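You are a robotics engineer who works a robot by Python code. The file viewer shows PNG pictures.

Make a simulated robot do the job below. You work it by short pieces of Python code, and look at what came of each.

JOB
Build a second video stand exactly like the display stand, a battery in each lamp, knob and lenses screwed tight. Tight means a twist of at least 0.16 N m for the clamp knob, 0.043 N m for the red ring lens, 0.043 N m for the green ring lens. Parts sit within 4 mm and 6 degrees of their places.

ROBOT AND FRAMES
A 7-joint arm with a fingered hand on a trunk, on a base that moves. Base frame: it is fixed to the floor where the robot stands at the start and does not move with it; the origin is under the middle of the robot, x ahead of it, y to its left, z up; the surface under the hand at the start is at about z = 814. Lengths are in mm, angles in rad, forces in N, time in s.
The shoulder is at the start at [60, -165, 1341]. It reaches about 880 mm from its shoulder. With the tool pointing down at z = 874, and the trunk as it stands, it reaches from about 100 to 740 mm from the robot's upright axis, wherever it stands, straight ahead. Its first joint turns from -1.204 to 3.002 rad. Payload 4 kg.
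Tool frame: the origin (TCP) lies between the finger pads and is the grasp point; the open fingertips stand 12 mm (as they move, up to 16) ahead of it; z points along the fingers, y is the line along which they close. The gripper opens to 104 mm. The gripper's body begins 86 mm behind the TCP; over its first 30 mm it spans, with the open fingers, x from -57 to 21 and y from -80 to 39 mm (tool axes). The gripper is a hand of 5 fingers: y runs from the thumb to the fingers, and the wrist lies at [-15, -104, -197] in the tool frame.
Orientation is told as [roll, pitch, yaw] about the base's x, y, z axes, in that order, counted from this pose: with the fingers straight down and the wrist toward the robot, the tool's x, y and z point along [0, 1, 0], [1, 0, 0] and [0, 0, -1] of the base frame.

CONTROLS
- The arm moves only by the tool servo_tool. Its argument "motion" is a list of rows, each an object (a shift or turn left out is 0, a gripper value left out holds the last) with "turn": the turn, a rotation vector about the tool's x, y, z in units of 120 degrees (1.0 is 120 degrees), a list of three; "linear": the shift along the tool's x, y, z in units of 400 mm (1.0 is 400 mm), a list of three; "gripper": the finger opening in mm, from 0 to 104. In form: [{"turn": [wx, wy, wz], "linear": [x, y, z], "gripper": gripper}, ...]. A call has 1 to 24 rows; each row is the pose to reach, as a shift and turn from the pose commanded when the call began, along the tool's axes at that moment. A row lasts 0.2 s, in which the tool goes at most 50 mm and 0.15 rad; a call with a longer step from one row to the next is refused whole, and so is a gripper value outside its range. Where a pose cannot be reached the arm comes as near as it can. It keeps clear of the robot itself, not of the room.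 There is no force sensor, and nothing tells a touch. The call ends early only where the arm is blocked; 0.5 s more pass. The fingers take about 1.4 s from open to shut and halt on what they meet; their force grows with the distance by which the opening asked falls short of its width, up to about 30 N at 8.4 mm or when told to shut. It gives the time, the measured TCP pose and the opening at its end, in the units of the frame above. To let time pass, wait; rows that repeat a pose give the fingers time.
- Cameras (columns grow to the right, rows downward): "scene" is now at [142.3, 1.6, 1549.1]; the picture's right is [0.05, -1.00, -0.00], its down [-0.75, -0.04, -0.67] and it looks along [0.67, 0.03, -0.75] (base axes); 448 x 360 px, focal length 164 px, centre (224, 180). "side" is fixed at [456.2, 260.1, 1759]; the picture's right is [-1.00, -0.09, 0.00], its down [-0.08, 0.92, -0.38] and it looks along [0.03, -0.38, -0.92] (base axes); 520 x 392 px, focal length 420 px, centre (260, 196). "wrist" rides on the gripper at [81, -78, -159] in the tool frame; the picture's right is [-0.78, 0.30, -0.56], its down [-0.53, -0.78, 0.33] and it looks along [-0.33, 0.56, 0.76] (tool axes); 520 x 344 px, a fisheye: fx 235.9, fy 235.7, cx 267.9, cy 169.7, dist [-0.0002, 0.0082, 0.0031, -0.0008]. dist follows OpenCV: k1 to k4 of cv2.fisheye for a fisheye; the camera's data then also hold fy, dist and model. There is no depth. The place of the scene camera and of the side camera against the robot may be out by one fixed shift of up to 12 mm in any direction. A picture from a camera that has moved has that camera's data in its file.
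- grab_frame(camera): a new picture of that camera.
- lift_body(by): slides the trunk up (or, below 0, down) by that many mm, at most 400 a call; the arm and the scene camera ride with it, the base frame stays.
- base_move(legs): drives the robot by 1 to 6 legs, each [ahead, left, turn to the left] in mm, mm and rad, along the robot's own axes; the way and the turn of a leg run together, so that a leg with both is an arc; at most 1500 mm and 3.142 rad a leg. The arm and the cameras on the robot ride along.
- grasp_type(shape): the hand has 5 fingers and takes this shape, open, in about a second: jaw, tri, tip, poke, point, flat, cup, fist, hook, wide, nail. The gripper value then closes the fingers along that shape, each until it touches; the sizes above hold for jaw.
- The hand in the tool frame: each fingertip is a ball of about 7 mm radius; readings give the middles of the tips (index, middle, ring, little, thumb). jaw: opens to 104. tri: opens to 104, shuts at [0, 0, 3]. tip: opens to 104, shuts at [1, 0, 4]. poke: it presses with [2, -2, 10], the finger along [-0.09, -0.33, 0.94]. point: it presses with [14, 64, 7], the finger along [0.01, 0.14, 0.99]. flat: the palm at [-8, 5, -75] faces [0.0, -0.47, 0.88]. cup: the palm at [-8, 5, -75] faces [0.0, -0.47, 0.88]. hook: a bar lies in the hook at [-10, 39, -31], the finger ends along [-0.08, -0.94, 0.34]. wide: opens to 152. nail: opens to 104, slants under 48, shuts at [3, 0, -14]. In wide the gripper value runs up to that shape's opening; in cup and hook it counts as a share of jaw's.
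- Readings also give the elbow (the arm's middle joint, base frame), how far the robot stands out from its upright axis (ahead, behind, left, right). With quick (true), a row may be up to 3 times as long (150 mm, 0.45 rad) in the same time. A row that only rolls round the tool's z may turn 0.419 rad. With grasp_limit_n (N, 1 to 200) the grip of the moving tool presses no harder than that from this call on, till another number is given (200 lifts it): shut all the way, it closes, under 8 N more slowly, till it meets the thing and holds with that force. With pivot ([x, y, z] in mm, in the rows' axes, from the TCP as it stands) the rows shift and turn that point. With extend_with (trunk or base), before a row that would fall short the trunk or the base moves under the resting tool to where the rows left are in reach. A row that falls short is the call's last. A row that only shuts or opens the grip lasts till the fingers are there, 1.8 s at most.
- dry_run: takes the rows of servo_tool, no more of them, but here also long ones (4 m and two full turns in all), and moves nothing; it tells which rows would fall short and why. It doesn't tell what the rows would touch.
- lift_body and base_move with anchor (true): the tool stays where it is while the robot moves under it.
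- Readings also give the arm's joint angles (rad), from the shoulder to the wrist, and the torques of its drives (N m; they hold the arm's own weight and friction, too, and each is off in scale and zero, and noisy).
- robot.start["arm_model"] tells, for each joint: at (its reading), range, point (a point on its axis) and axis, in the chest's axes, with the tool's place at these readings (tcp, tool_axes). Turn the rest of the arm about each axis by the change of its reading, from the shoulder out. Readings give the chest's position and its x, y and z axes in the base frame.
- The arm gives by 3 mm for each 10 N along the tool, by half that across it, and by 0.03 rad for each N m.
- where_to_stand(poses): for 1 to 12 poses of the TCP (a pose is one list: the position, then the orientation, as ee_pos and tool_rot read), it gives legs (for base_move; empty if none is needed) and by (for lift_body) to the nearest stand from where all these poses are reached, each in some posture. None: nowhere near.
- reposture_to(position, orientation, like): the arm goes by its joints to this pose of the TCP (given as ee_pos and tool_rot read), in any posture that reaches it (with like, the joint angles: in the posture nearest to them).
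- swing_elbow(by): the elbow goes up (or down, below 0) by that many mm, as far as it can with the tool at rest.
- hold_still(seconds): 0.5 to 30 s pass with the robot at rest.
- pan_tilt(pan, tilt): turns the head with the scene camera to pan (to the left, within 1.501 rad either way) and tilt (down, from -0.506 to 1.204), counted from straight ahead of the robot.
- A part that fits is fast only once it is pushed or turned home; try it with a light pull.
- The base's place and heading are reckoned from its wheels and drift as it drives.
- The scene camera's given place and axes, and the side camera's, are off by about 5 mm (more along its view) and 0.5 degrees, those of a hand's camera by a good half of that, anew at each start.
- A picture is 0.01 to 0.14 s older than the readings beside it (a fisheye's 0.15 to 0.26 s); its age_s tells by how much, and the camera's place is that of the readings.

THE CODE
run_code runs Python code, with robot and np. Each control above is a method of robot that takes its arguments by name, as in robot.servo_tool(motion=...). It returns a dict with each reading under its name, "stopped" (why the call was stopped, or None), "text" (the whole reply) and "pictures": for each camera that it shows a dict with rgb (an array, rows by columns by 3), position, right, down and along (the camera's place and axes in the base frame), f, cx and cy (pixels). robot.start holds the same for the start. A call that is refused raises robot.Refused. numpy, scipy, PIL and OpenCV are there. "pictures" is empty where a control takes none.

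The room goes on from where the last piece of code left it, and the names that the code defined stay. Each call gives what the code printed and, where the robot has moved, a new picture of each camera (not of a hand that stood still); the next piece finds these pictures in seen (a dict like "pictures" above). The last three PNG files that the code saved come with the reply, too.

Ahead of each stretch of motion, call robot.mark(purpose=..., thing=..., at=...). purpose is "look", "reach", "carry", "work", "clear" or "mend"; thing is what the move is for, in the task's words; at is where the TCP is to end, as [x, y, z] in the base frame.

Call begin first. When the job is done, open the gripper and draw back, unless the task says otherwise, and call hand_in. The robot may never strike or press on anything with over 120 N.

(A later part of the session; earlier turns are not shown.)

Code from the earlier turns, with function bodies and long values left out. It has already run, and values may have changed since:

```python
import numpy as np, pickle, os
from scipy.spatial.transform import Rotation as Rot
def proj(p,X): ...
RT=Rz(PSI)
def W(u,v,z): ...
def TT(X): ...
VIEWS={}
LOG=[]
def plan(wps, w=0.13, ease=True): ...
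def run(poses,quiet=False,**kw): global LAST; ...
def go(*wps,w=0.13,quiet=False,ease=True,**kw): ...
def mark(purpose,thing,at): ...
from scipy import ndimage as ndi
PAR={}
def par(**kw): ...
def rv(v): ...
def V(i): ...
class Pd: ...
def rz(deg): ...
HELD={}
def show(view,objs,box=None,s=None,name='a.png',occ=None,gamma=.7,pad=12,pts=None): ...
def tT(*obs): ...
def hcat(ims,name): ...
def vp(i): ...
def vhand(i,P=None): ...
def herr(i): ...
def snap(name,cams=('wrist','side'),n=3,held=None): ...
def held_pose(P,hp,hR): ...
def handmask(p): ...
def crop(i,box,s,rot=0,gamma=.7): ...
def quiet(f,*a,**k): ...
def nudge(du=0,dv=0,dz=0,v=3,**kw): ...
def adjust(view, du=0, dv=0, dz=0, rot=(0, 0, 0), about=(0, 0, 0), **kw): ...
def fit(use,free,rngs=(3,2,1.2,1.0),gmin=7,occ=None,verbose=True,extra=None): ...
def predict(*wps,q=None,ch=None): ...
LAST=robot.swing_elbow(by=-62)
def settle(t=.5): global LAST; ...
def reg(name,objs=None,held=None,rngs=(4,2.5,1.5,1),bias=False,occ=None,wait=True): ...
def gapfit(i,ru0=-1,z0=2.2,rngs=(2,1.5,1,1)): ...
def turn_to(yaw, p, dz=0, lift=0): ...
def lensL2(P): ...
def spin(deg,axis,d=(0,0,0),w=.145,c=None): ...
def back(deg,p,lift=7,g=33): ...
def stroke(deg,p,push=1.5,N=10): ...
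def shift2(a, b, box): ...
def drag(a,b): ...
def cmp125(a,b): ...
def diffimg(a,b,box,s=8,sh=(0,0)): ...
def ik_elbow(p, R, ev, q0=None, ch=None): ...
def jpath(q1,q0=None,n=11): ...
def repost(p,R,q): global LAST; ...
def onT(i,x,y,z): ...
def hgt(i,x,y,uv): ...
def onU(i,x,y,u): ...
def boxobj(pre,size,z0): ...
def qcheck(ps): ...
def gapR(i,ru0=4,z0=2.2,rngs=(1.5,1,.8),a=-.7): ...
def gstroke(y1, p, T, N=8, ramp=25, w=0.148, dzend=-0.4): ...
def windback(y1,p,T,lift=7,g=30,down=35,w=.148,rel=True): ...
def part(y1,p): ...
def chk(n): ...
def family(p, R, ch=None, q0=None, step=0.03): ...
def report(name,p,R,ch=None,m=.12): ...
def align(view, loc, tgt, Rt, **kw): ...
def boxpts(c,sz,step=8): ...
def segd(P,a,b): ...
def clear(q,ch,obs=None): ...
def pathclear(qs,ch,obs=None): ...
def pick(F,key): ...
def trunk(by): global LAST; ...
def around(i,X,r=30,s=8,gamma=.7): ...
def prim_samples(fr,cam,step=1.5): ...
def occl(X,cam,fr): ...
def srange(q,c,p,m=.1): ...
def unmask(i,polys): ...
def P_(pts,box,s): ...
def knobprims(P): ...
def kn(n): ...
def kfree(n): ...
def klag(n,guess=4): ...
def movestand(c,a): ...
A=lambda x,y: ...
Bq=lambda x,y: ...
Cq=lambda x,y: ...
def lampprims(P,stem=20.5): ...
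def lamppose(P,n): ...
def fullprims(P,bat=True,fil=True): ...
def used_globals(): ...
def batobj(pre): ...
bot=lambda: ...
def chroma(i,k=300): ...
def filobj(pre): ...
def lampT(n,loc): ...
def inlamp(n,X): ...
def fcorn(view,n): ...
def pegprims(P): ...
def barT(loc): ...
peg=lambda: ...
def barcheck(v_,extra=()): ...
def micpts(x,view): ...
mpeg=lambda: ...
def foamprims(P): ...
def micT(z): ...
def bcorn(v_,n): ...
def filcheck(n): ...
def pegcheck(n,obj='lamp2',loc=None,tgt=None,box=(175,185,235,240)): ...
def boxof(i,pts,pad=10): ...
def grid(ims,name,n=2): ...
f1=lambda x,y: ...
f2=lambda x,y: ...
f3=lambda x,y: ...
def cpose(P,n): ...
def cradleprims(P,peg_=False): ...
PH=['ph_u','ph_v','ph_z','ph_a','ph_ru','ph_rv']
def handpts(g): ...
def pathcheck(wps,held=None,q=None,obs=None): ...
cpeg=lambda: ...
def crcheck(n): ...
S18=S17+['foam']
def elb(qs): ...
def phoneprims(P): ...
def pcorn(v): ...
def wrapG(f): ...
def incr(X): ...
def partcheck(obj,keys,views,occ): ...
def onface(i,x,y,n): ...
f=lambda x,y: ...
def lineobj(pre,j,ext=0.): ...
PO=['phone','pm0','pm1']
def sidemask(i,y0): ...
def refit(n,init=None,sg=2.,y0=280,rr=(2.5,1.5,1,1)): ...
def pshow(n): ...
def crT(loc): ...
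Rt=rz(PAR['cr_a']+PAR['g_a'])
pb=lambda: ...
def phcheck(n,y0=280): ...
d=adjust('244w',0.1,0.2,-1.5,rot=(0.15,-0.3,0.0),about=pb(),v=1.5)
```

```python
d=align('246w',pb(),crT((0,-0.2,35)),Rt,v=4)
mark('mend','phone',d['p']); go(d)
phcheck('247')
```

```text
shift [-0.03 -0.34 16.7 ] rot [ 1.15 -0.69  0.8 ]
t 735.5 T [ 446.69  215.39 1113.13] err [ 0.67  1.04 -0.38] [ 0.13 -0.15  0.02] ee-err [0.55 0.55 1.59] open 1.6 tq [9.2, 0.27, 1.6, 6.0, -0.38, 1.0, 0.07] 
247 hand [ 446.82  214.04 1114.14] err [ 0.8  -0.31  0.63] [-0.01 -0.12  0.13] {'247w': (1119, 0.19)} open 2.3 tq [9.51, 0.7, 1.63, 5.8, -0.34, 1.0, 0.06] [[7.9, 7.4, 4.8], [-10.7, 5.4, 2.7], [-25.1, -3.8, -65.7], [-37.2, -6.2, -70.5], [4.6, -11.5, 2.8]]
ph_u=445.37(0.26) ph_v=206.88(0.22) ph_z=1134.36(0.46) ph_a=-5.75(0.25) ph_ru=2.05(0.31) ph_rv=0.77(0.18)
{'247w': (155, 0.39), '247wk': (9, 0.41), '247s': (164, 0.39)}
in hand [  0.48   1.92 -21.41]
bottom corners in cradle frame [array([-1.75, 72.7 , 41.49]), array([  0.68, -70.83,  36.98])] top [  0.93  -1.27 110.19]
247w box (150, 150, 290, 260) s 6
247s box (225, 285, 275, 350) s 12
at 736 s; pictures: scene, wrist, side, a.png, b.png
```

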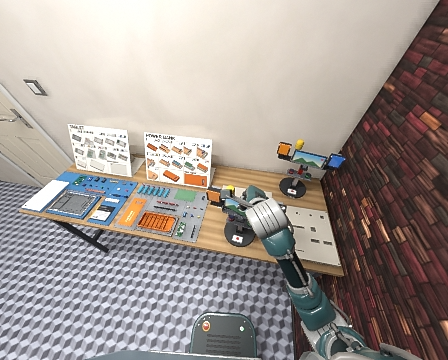

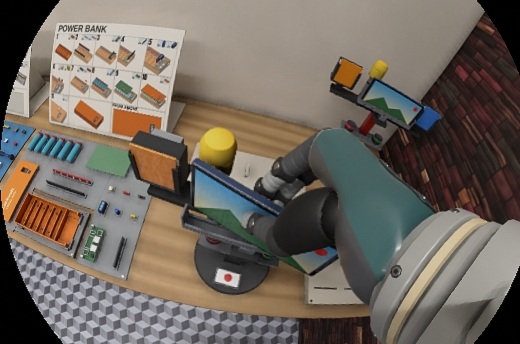

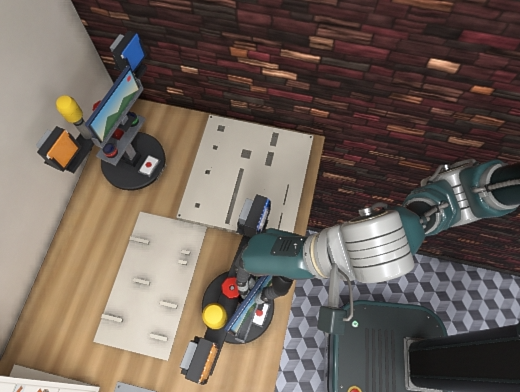

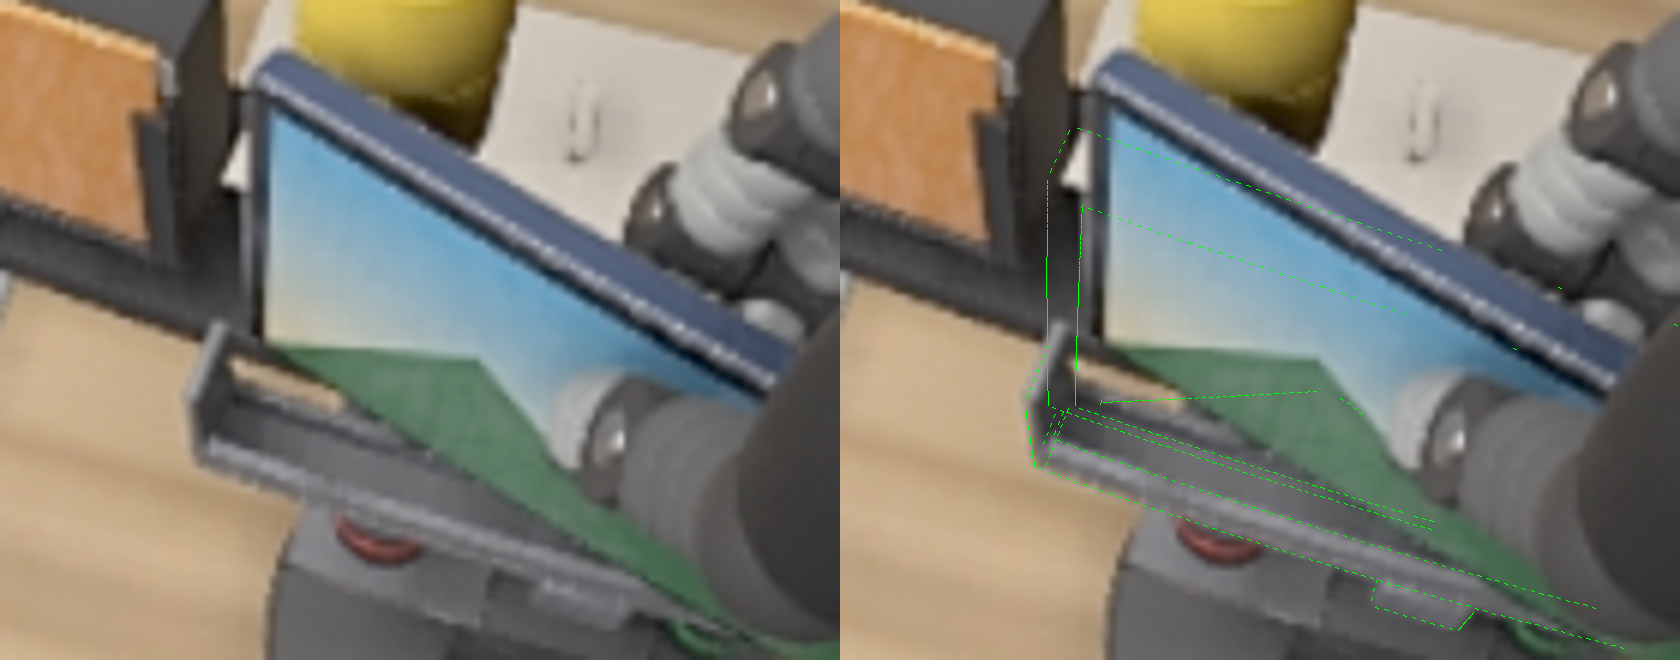

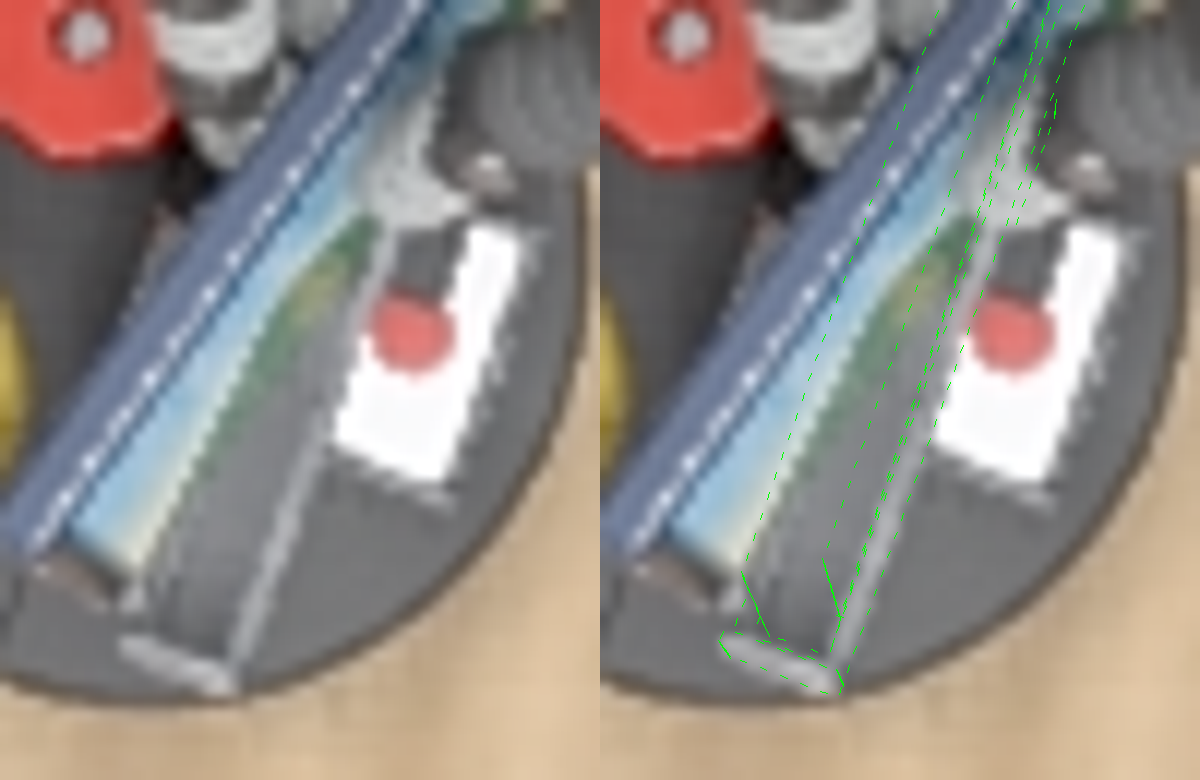

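```python
A1=tT(('247w',(150+272/6,150+107/6)),('247s',(225+68/12,285+535/12)))
A2=tT(('247w',(150+266/6,150+342/6)),('247s',(225+128/12,285+580/12)))
print(A1,A2)
Ri=rz(-23)@rv(np.radians([0,4,0])); c=A1[0]-Ri@[-4.2,67,-3.9]; print(c)
refit('247',(*c,-23,0,4),3,rr=(3,2,1.5,1,1))
box=(150,140,350,290); hcat([crop('247w',box,4,gamma=.7),show('247w',PO+['cradle'],box=box,s=4,name=None,gamma=.7)],'a.png')
box=(205,265,285,350); hcat([crop('247s',box,9,gamma=.7),show('247s',['phone','cradle'],box=box,s=9,name=None,gamma=.7)],'b.png')
h,R=vhand('247w'); print(TT(R[:,0]),TT(R[:,1]),TT(R[:,2]))
```

```text
(array([ 466.92,  275.16, 1128.13]), [[-0.1, 0.0], [-0.0, -0.0]]) (array([ 463.  ,  274.96, 1063.36]), [[-0.1, 0.0], [-0.0, -0.0]])
[ 444.85  211.74 1131.73]
ph_u=444.74(0.20) ph_v=211.18(0.24) ph_z=1133.49(0.33) ph_a=-22.25(0.15) ph_ru=-1.73(0.27) ph_rv=3.71(0.17)
{'247w': (438, 0.27), '247wk': (37, 0.25), '247s': (196, 0.34)}
in hand [  4.01   0.33 -19.26]
bottom corners in cradle frame [array([13.44, 70.93, 35.91]), array([-24.78, -67.41,  41.12])] top [ -0.21   2.92 109.3 ]
247w box (150, 140, 350, 290) s 4
247s box (205, 265, 285, 350) s 9
[0.16 0.92 0.36] [ 0.97 -0.21  0.09] [ 0.16  0.34 -0.93]
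at 736 s; pictures: a.png, b.png
```

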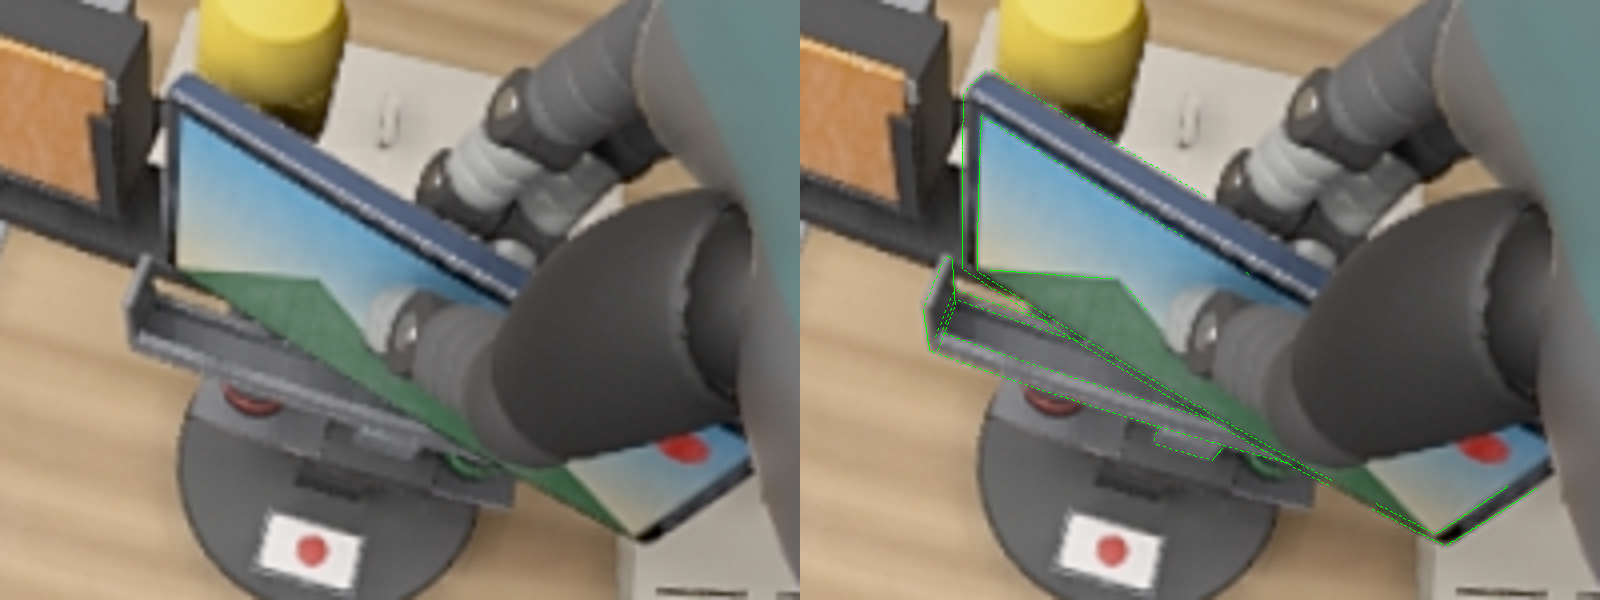

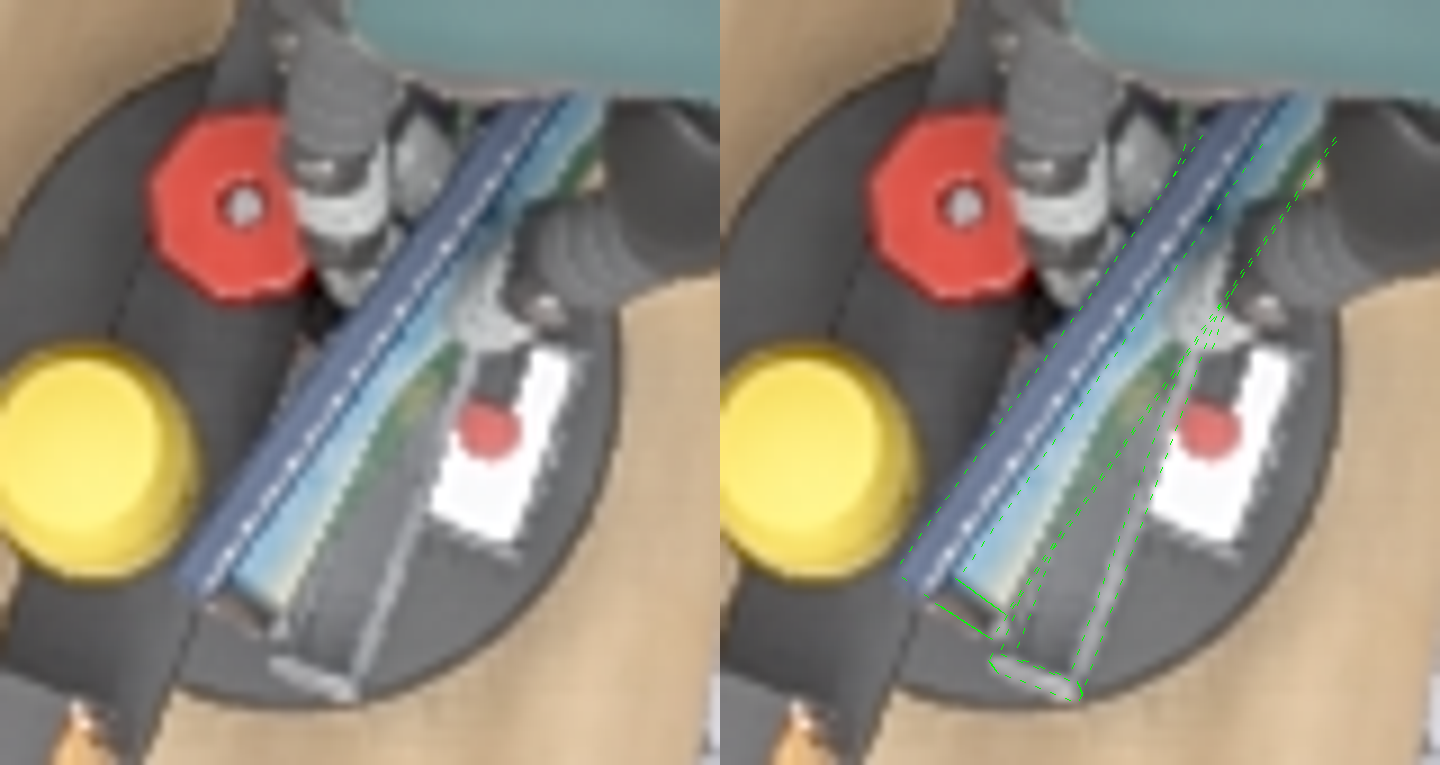

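```python
d=adjust('247w',1.5,-1,12,rot=(0,0,8),about=(0,0,-20),v=5); qs=predict(d)
run(plan([d],w=.05),grasp_limit_n=10)
settle(); print(LAST['fingertips'],LAST['opening'])
snap('248'); i='248w'
s=quiet(fit,{i:['base','remote','t2','t1','lamp1','dbase']},vp(i),rngs=(2.5,1.5,1)); print(s.splitlines()[-1],*herr(i))
box=(150,140,350,290); crop('248w',box,7,gamma=.7).save('a.png'); crop('248s',(205,265,285,350),9,gamma=.7).save('b.png')
```

```text
end q [ 0.18  0.33 -0.42  2.33  0.13 -1.57  0.91] elbow [ 154.32  -48.27 1092.75] min elbow v -48.0 min wrist v 137.0 limit margins [1.31 0.69 2.11 0.18 2.74 0.42 2.02]
t 737.1 T [ 447.31  213.26 1124.66] err [ 0.24 -0.55 -0.85] [ 0.21  0.08 -0.22] ee-err [ 0.79  0.46 -0.31] open 2.3 tq [9.46, 0.97, 1.73, 5.56, -0.32, 1.1, 0.12] 
[[9.9, 5.5, 4.3], [-9.1, 8.6, 5.1], [-25.1, -3.8, -65.7], [-36.6, -5.4, -70.5], [-1.1, -12.1, 3.0]] 2.7
{'248w': (698, 0.24)} [ 0.85 -1.16 -0.68] [ 0.11  0.05 -0.16]
at 738 s; pictures: scene, wrist, side, a.png, b.png
```

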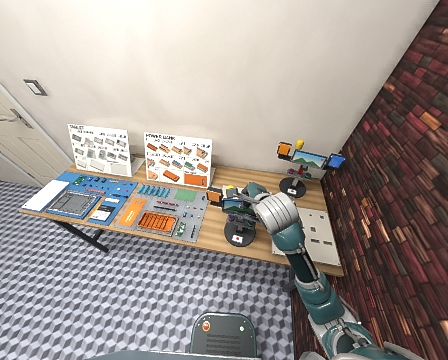

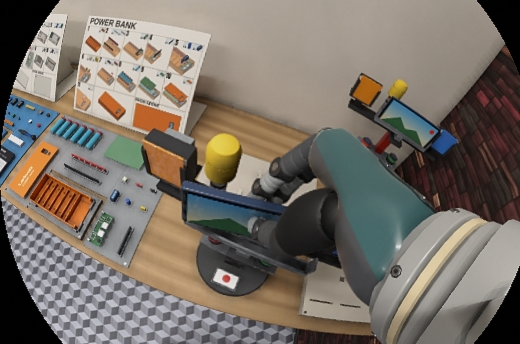

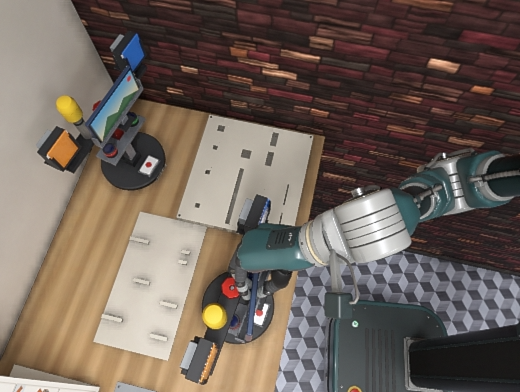

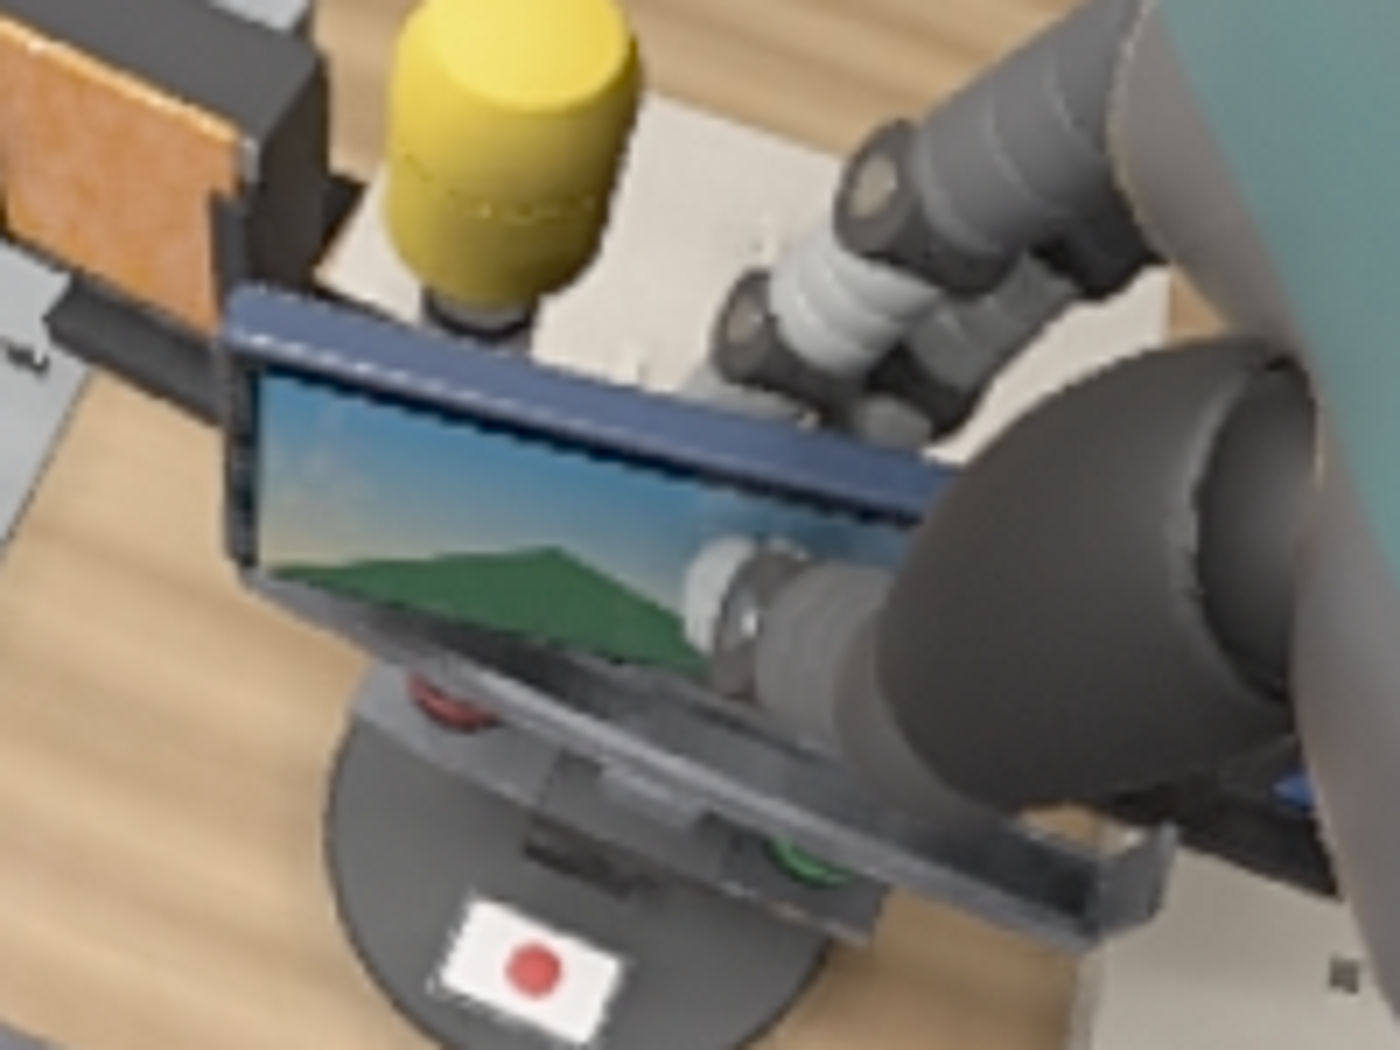

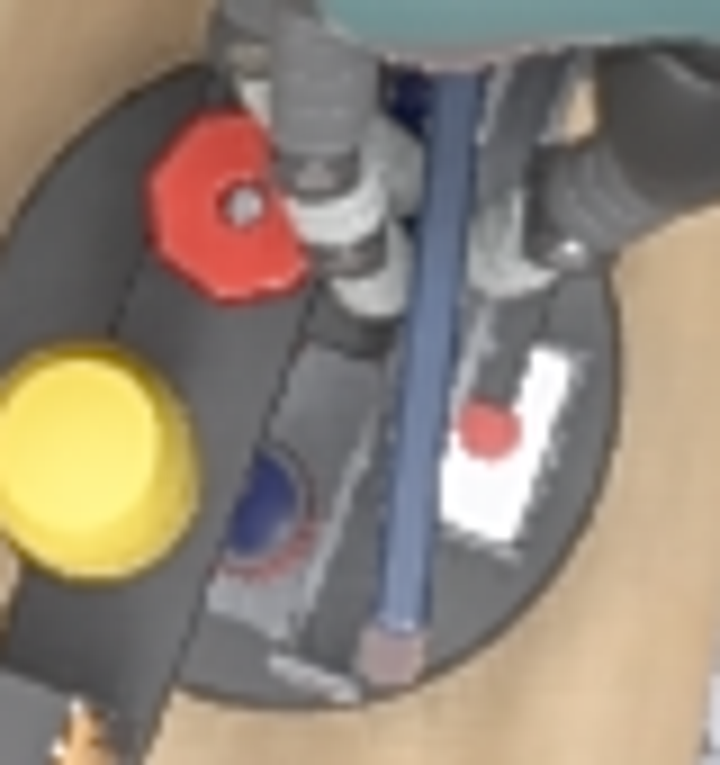

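```python
A1=onT('248w',150+262/7,140+372/7,1141); A2=onT('248w',150+915/7,140+525/7,1141); yaw=np.degrees(np.arctan2(A2[0]-A1[0],A1[1]-A2[1])); print(A1,A2,yaw)
Ri=rz(6)@rv(np.radians([0,-3,0])); c=np.array(A1)-Ri@[-4.2,67,-3.9]; print(c)
refit('248',(*c,6,0,-3),3,y0=275,rr=(4,3,2,1.5,1,1))
def pshow(n):
    box=(150,150,330,285); hcat([crop(n+'w',box,5,gamma=.7),show(n+'w',PO+['cradle'],box=box,s=5,name=None,gamma=.7)],'a.png')
    box=(222,270,275,350); hcat([crop(n+'s',box,10,gamma=.7),show(n+'s',['phone','cradle'],box=box,s=10,name=None,gamma=.7)],'b.png')
pshow('248')
```

```text
[ 434.5  272.1 1141. ] [ 442.4  199.6 1141. ] 6.218729039738667
[ 445.47  205.88 1145.11]
ph_u=446.97(0.19) ph_v=206.12(0.20) ph_z=1140.83(0.36) ph_a=7.10(0.19) ph_ru=3.02(0.28) ph_rv=-1.88(0.15)
{'248w': (277, 0.21), '248wk': (41, 0.31), '248s': (159, 0.3)}
in hand [ -0.32   0.96 -17.29]
bottom corners in cradle frame [array([-13.65,  71.69,  49.34]), array([ 20.75, -67.57,  42.18])] top [  2.65  -1.81 116.65]
248w box (150, 150, 330, 285) s 5
248s box (222, 270, 275, 350) s 10
at 738 s; pictures: a.png, b.png
```

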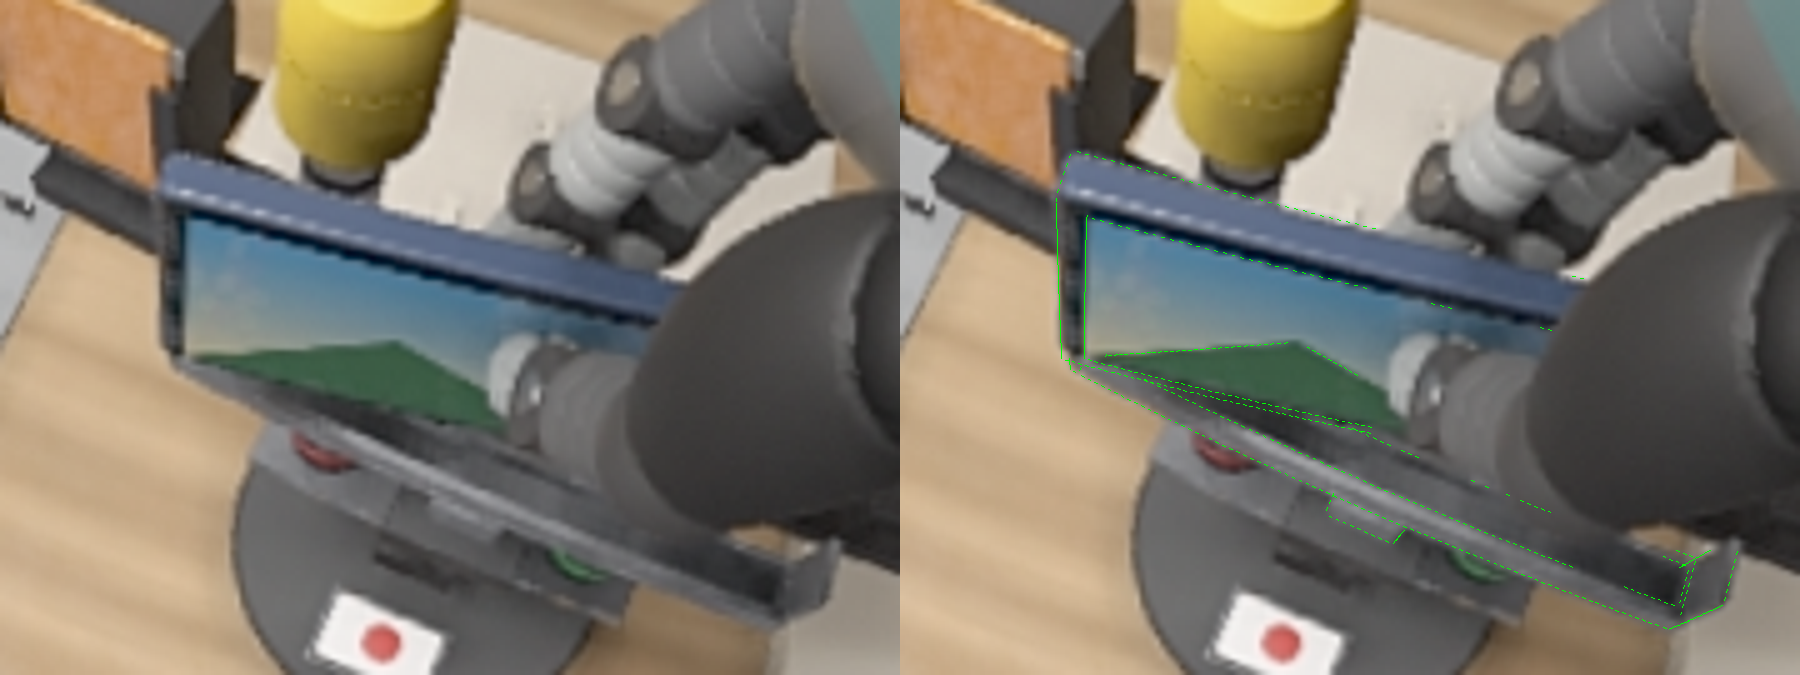

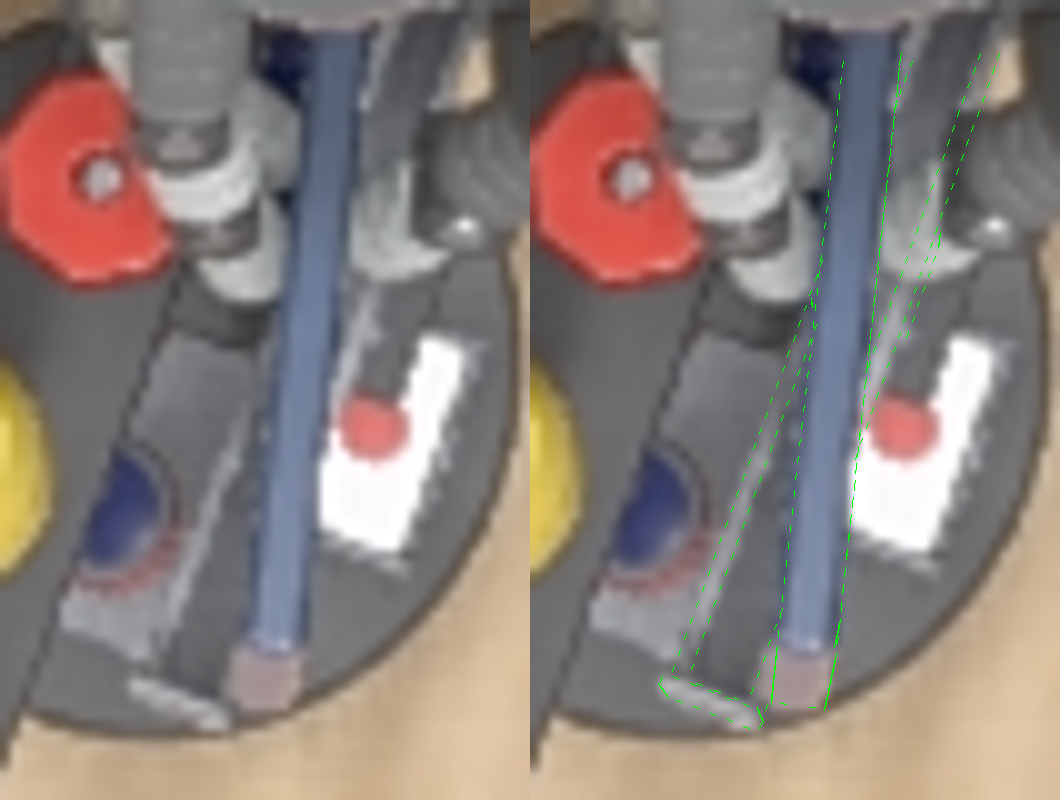

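```python
d=align('248w',pb(),crT((0,0,48)),Rt,v=4); qs=predict(d)
go(d,w=.06)
phcheck.last='248w'; phcheck('249',y0=278)
```

```text
shift [-3.79 -1.64  2.21] rot [ -3.03   1.88 -13.84]
end q [ 0.23  0.21 -0.52  2.31 -0.15 -1.78  1.05] elbow [ 165.84   -7.05 1087.19] min elbow v -27.0 min wrist v 158.0 limit margins [1.36 0.61 2.04 0.19 2.71 0.23 1.96]
t 739.2 T [ 446.18  215.63 1126.49] err [ 0.14  0.67 -1.  ] [-0.06 -0.14 -0.03] ee-err [ 0.51 -0.78  0.51] open 3.1 tq [10.87, -1.12, 1.32, 5.53, -0.5, 0.87, 0.02] 
249 hand [ 447.34  214.06 1128.34] err [ 1.29 -0.9   0.85] [-0.17 -0.09  0.15] {'249w': (1165, 0.21)} open 3.1 tq [10.54, 0.04, 1.39, 5.51, -0.4, 0.93, 0.08] [[9.2, 6.8, 4.5], [-8.5, 8.1, 4.0], [-25.1, -3.8, -65.7], [-36.6, -5.4, -70.5], [-0.7, -12.3, 3.0]]
ph_u=446.02(0.25) ph_v=207.89(0.19) ph_z=1147.34(0.43) ph_a=-6.89(0.24) ph_ru=0.03(0.31) ph_rv=2.59(0.17)
{'249w': (243, 0.33), '249wk': (12, 0.23), '249s': (200, 0.33)}
in hand [ -0.23   1.93 -19.92]
bottom corners in cradle frame [array([-1.96, 71.4 , 51.96]), array([ -2.32, -72.22,  52.54])] top [  1.54  -0.13 123.16]
249w box (150, 150, 330, 285) s 5
249s box (222, 270, 275, 350) s 10
at 740 s; pictures: scene, wrist, side, a.png, b.png
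```

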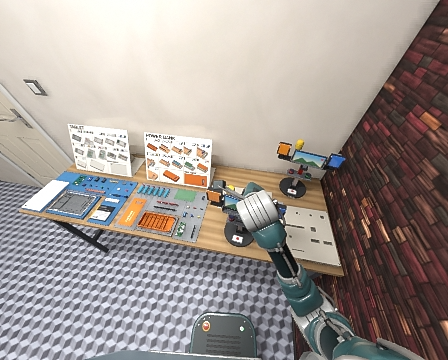

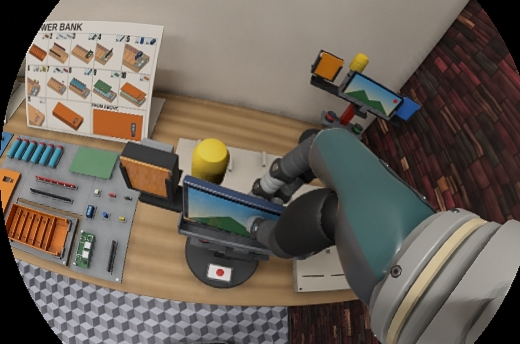

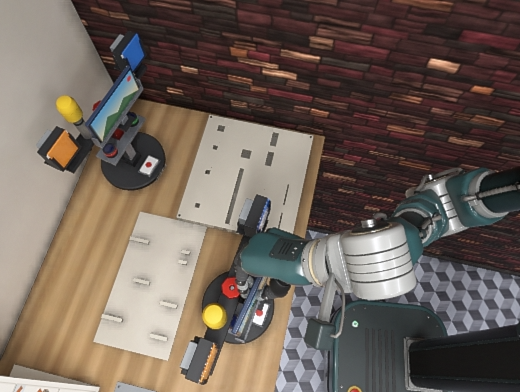

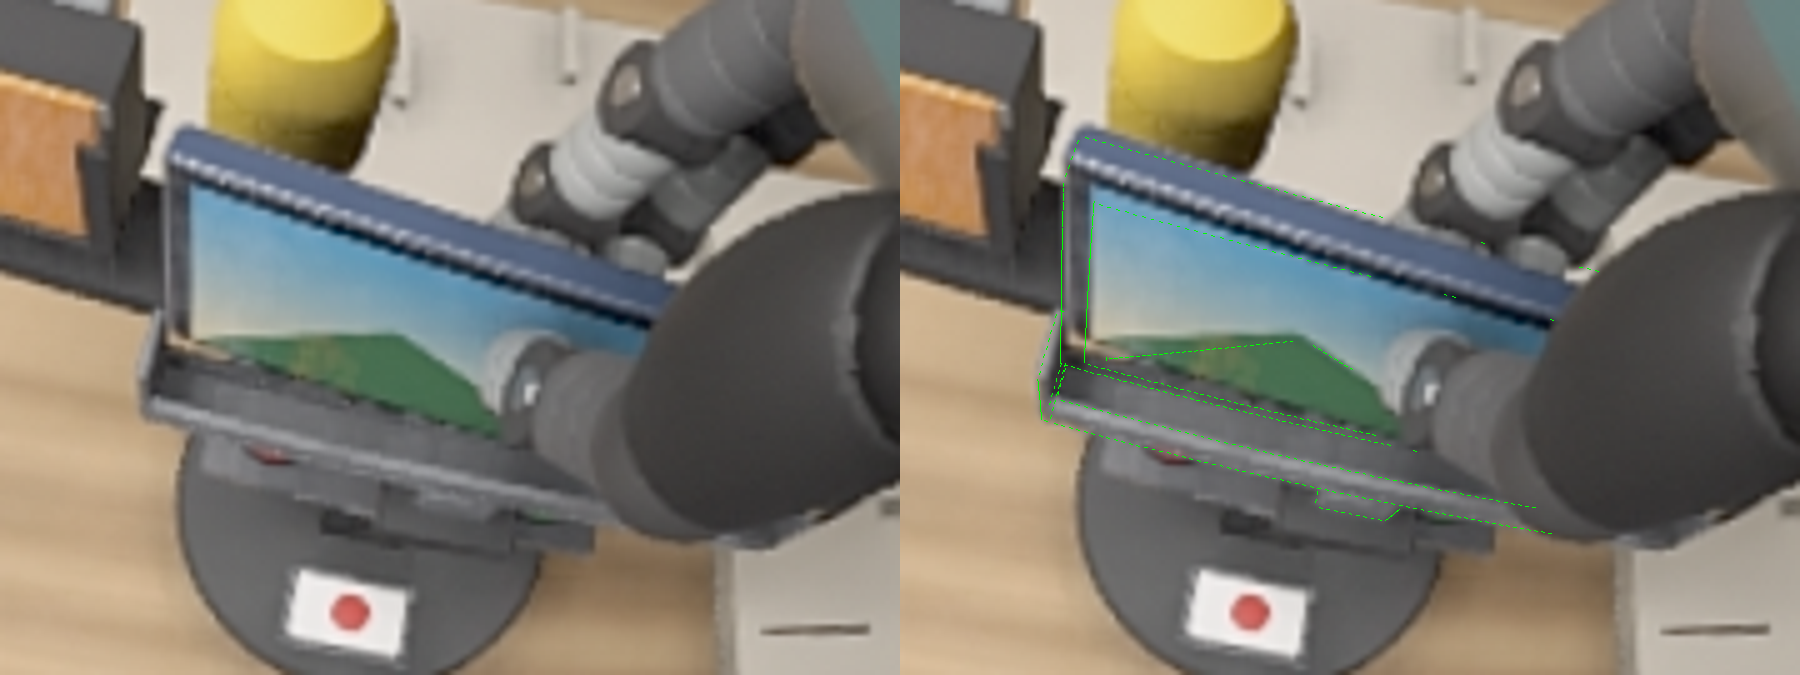

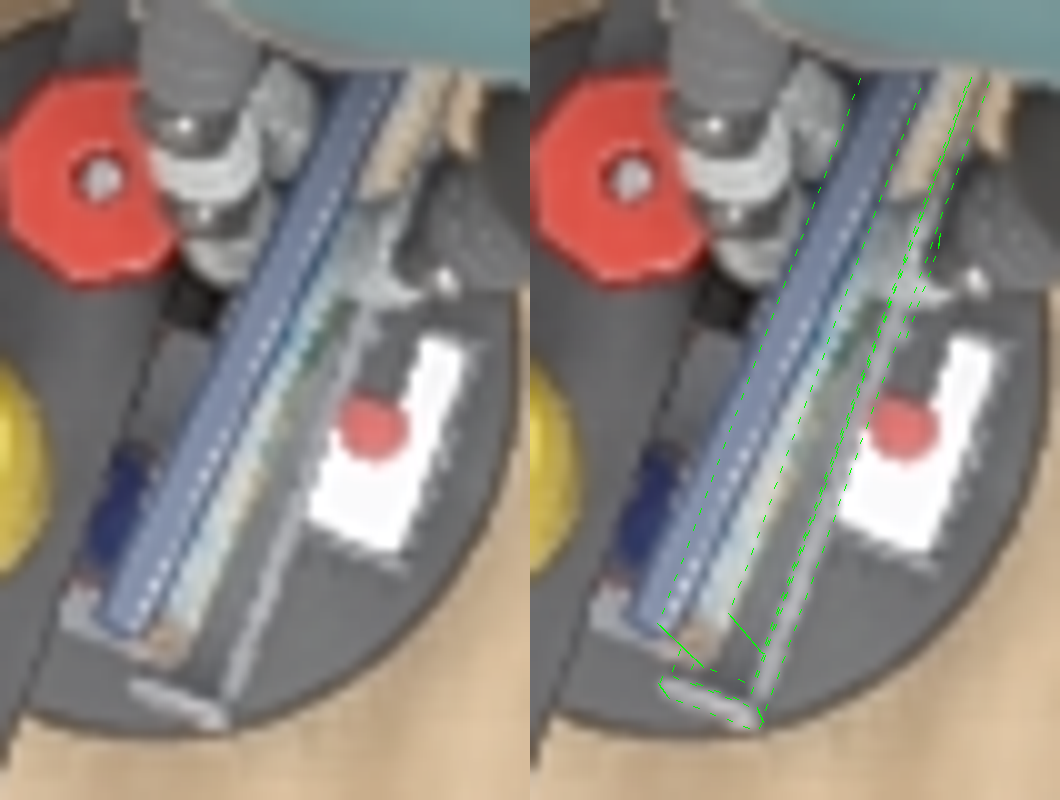

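```python
def coarse(n,span=(3,3,2,7,3,3),N=6000,seed=0):
    i=n+'w'; cam=V(i); f=ndi.gaussian_filter(VIEWS[i]['f32'].astype(float),(0.9,0.9,0)); f=np.log(f+12); m=handmask(VIEWS[i])
    T2=-PAR['ph_T']/2; w=PAR['ph_W']/2; sw=w-PAR['ph_bw']; st=-PAR['ph_bt']
    segs=[((T2,sw,st),(T2,0,st)),((T2,sw,st),(T2,sw,-62)),((T2,PAR['m0y'],PAR['m0z']),(T2,PAR['m1y'],PAR['m1z'])),((T2,PAR['m1y'],PAR['m1z']),(T2,12,-43.6)),((-T2,w-2,0),(-T2,5,0))]
    A_=[];D_=[]
    for a,b in segs:
        a,b=np.array(a),np.array(b)
        for t in np.linspace(.08,.92,10): A_.append(a+(b-a)*t); D_.append((b-a)/np.linalg.norm(b-a))
    A_=np.array(A_);D_=np.array(D_); x0=np.array([PAR[k] for k in PH]); piv=np.array([0,0,-22.])
    R0=rz(x0[3])@rv(np.radians([x0[4],x0[5],0])); c0=x0[:3]+R0@piv
    def pose(x): R_=rz(x0[3]+x[3])@rv(np.radians([x0[4]+x[4],x0[5]+x[5],0])); return c0+x[:3]-R_@piv,R_
    def score(x):
        o,R_=pose(x); X=(o+A_@R_.T)@RT.T; uv=proj(cam,X); tg=proj(cam,X+(D_@R_.T)@RT.T*.3)-uv; nr=np.c_[-tg[:,1],tg[:,0]]/np.linalg.norm(tg,axis=1)[:,None]
        g=np.stack([ndi.map_coordinates(f[...,c],(uv+nr-.5).T[::-1],order=1)-ndi.map_coordinates(f[...,c],(uv-nr-.5).T[::-1],order=1) for c in range(3)],1)
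        return np.sqrt(np.linalg.norm(g.reshape(5,10,3).mean(1),axis=1)).sum()-.03*((x/np.array(span))**2).sum()
    rg=np.random.default_rng(seed); Xs=rg.normal(size=(N//2,6))*np.array(span)*.6; sc=np.array([score(x) for x in Xs])
    for sg in(.25,.12,.06):
        top=Xs[np.argsort(-sc)[:20]]; Y=np.repeat(top,N//120,0)+rg.normal(size=(20*(N//120),6))*np.array(span)*sg; Xs=np.vstack([top,Y]); sc=np.array([score(x) for x in Xs])
    x=Xs[sc.argmax()]; o,R_=pose(x); print('coarse',x.round(1),sc.max().round(2)); return (*o,*(x0[3:]+x[3:]))
def phcheck(n,y0=278):
    HELD.clear(); settle(); snap(n); i=n+'w'
    for it in range(2):
        o,R_=held_pose(PAR,*vhand(i)); a=Rot.from_matrix(R_).as_euler('ZYX',degrees=True)
        par(**{k:(x,1.5) for k,x in zip(PH,(*o,a[0],a[2],a[1]))})
        s=quiet(fit,{i:S18+['dbase']},vp(i),rngs=(4,2.5,1.5,1) if it==0 else (1.5,1),occ=['phone'])
    h,R=vhand(i); print(n,'hand',TT(h),'err',*herr(i),s.splitlines()[-1],'open',LAST['opening'],'tq',LAST['joint torques'],LAST['fingertips'])
    refit(n,coarse(n),2,y0=y0,rr=(2,1.5,1,1)); pshow(n)
par(ph_u=446,ph_v=208,ph_z=1144,ph_a=-7,ph_ru=0,ph_rv=0)
refit('249',coarse('249'),2,y0=278,rr=(2,1.5,1,1)); pshow('249')
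```

```text
coarse [-0.1  1.5 -1.  -4.4 -1.3  1.5] 4.45
ph_u=445.77(0.21) ph_v=209.61(0.19) ph_z=1144.52(0.40) ph_a=-11.43(0.20) ph_ru=-1.34(0.28) ph_rv=1.12(0.15)
{'249w': (305, 0.28), '249wk': (39, 0.32), '249s': (196, 0.32)}
in hand [  0.43   0.98 -16.81]
bottom corners in cradle frame [array([ 4.93, 71.22, 47.34]), array([ -6.75, -71.87,  51.42])] top [  1.07   1.54 120.33]
249w box (150, 150, 330, 285) s 5
249s box (222, 270, 275, 350) s 10
at 740 s; pictures: a.png, b.png
```

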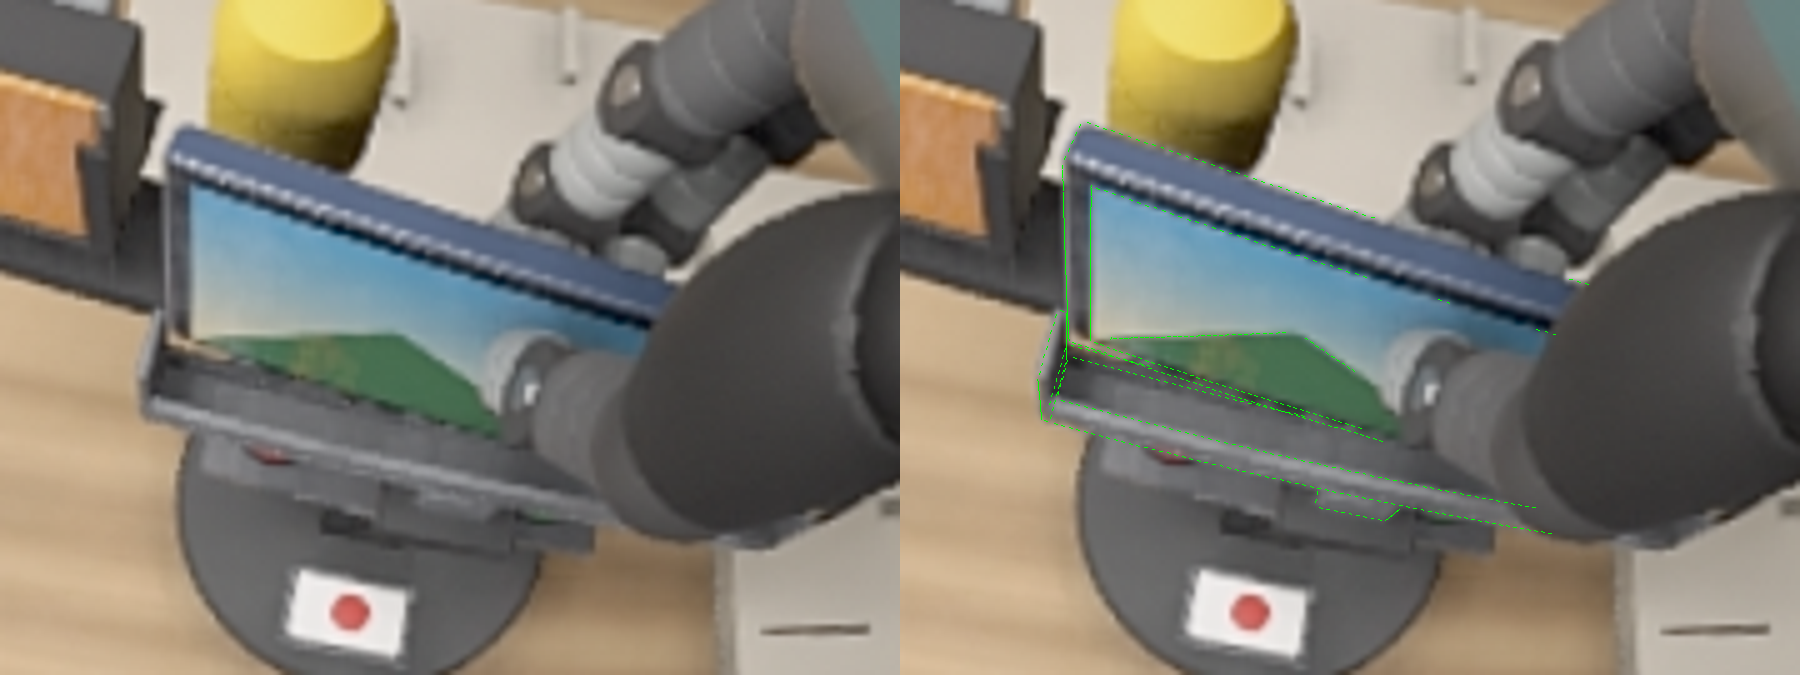

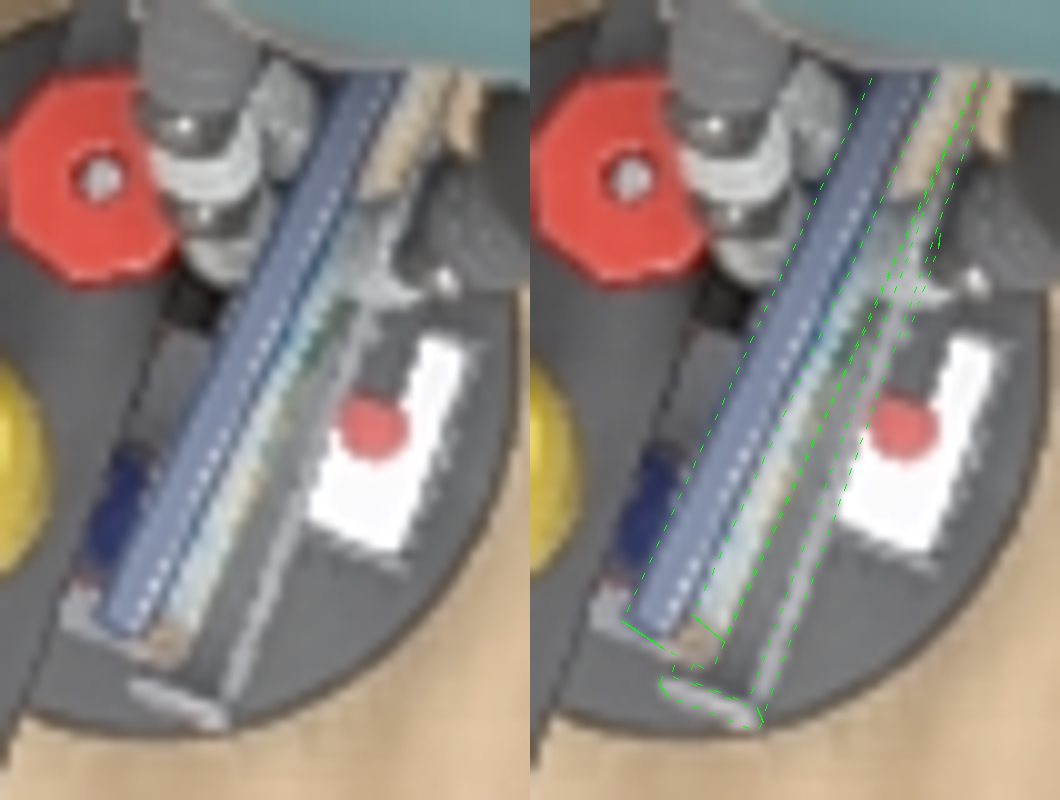

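```python
d=align('249w',pb(),crT((0,0,46.5)),Rt,v=3,b=2); d2=dict(p=d['p']+W(0,0,-18),v=5)
mark('carry','phone',d2['p']-W(0,0,12)); go(d,d2,w=.05)
phcheck('250')
```

```text
shift [ 0.96  0.23 -2.87] rot [ 1.15 -1.31  4.69]
t 741.3 T [ 444.5   213.42 1105.64] err [-0.81 -0.87 -1.14] [0.08 0.13 0.08] ee-err [ 1.45 -0.08 -0.98] open 3.1 tq [9.99, 0.15, 1.3, 5.61, -0.35, 1.05, 0.1] 
250 hand [ 446.29  213.89 1106.68] err [ 0.98 -0.41 -0.1 ] [0.01 0.1  0.22] {'250w': (1250, 0.23)} open 3.1 tq [9.9, -0.11, 1.63, 5.91, -0.37, 0.96, 0.06] [[9.2, 6.8, 4.5], [-8.5, 8.1, 4.0], [-25.1, -3.8, -65.7], [-36.6, -5.4, -70.5], [-0.7, -12.3, 3.0]]
coarse [ 0.6  0.6 -1.   0.2 -0.3  0.6] 4.61
ph_u=444.95(0.22) ph_v=209.05(0.17) ph_z=1122.38(0.36) ph_a=-6.60(0.19) ph_ru=0.10(0.25) ph_rv=0.09(0.16)
{'250w': (276, 0.26), '250wk': (40, 0.33), '250s': (205, 0.26)}
in hand [  0.45   1.07 -16.45]
bottom corners in cradle frame [array([-0.59, 72.4 , 27.01]), array([ -0.22, -71.22,  27.39])] top [ 0.17  0.78 98.2 ]
250w box (150, 150, 330, 285) s 5
250s box (222, 270, 275, 350) s 10
at 742 s; pictures: scene, wrist, side, a.png, b.png
```

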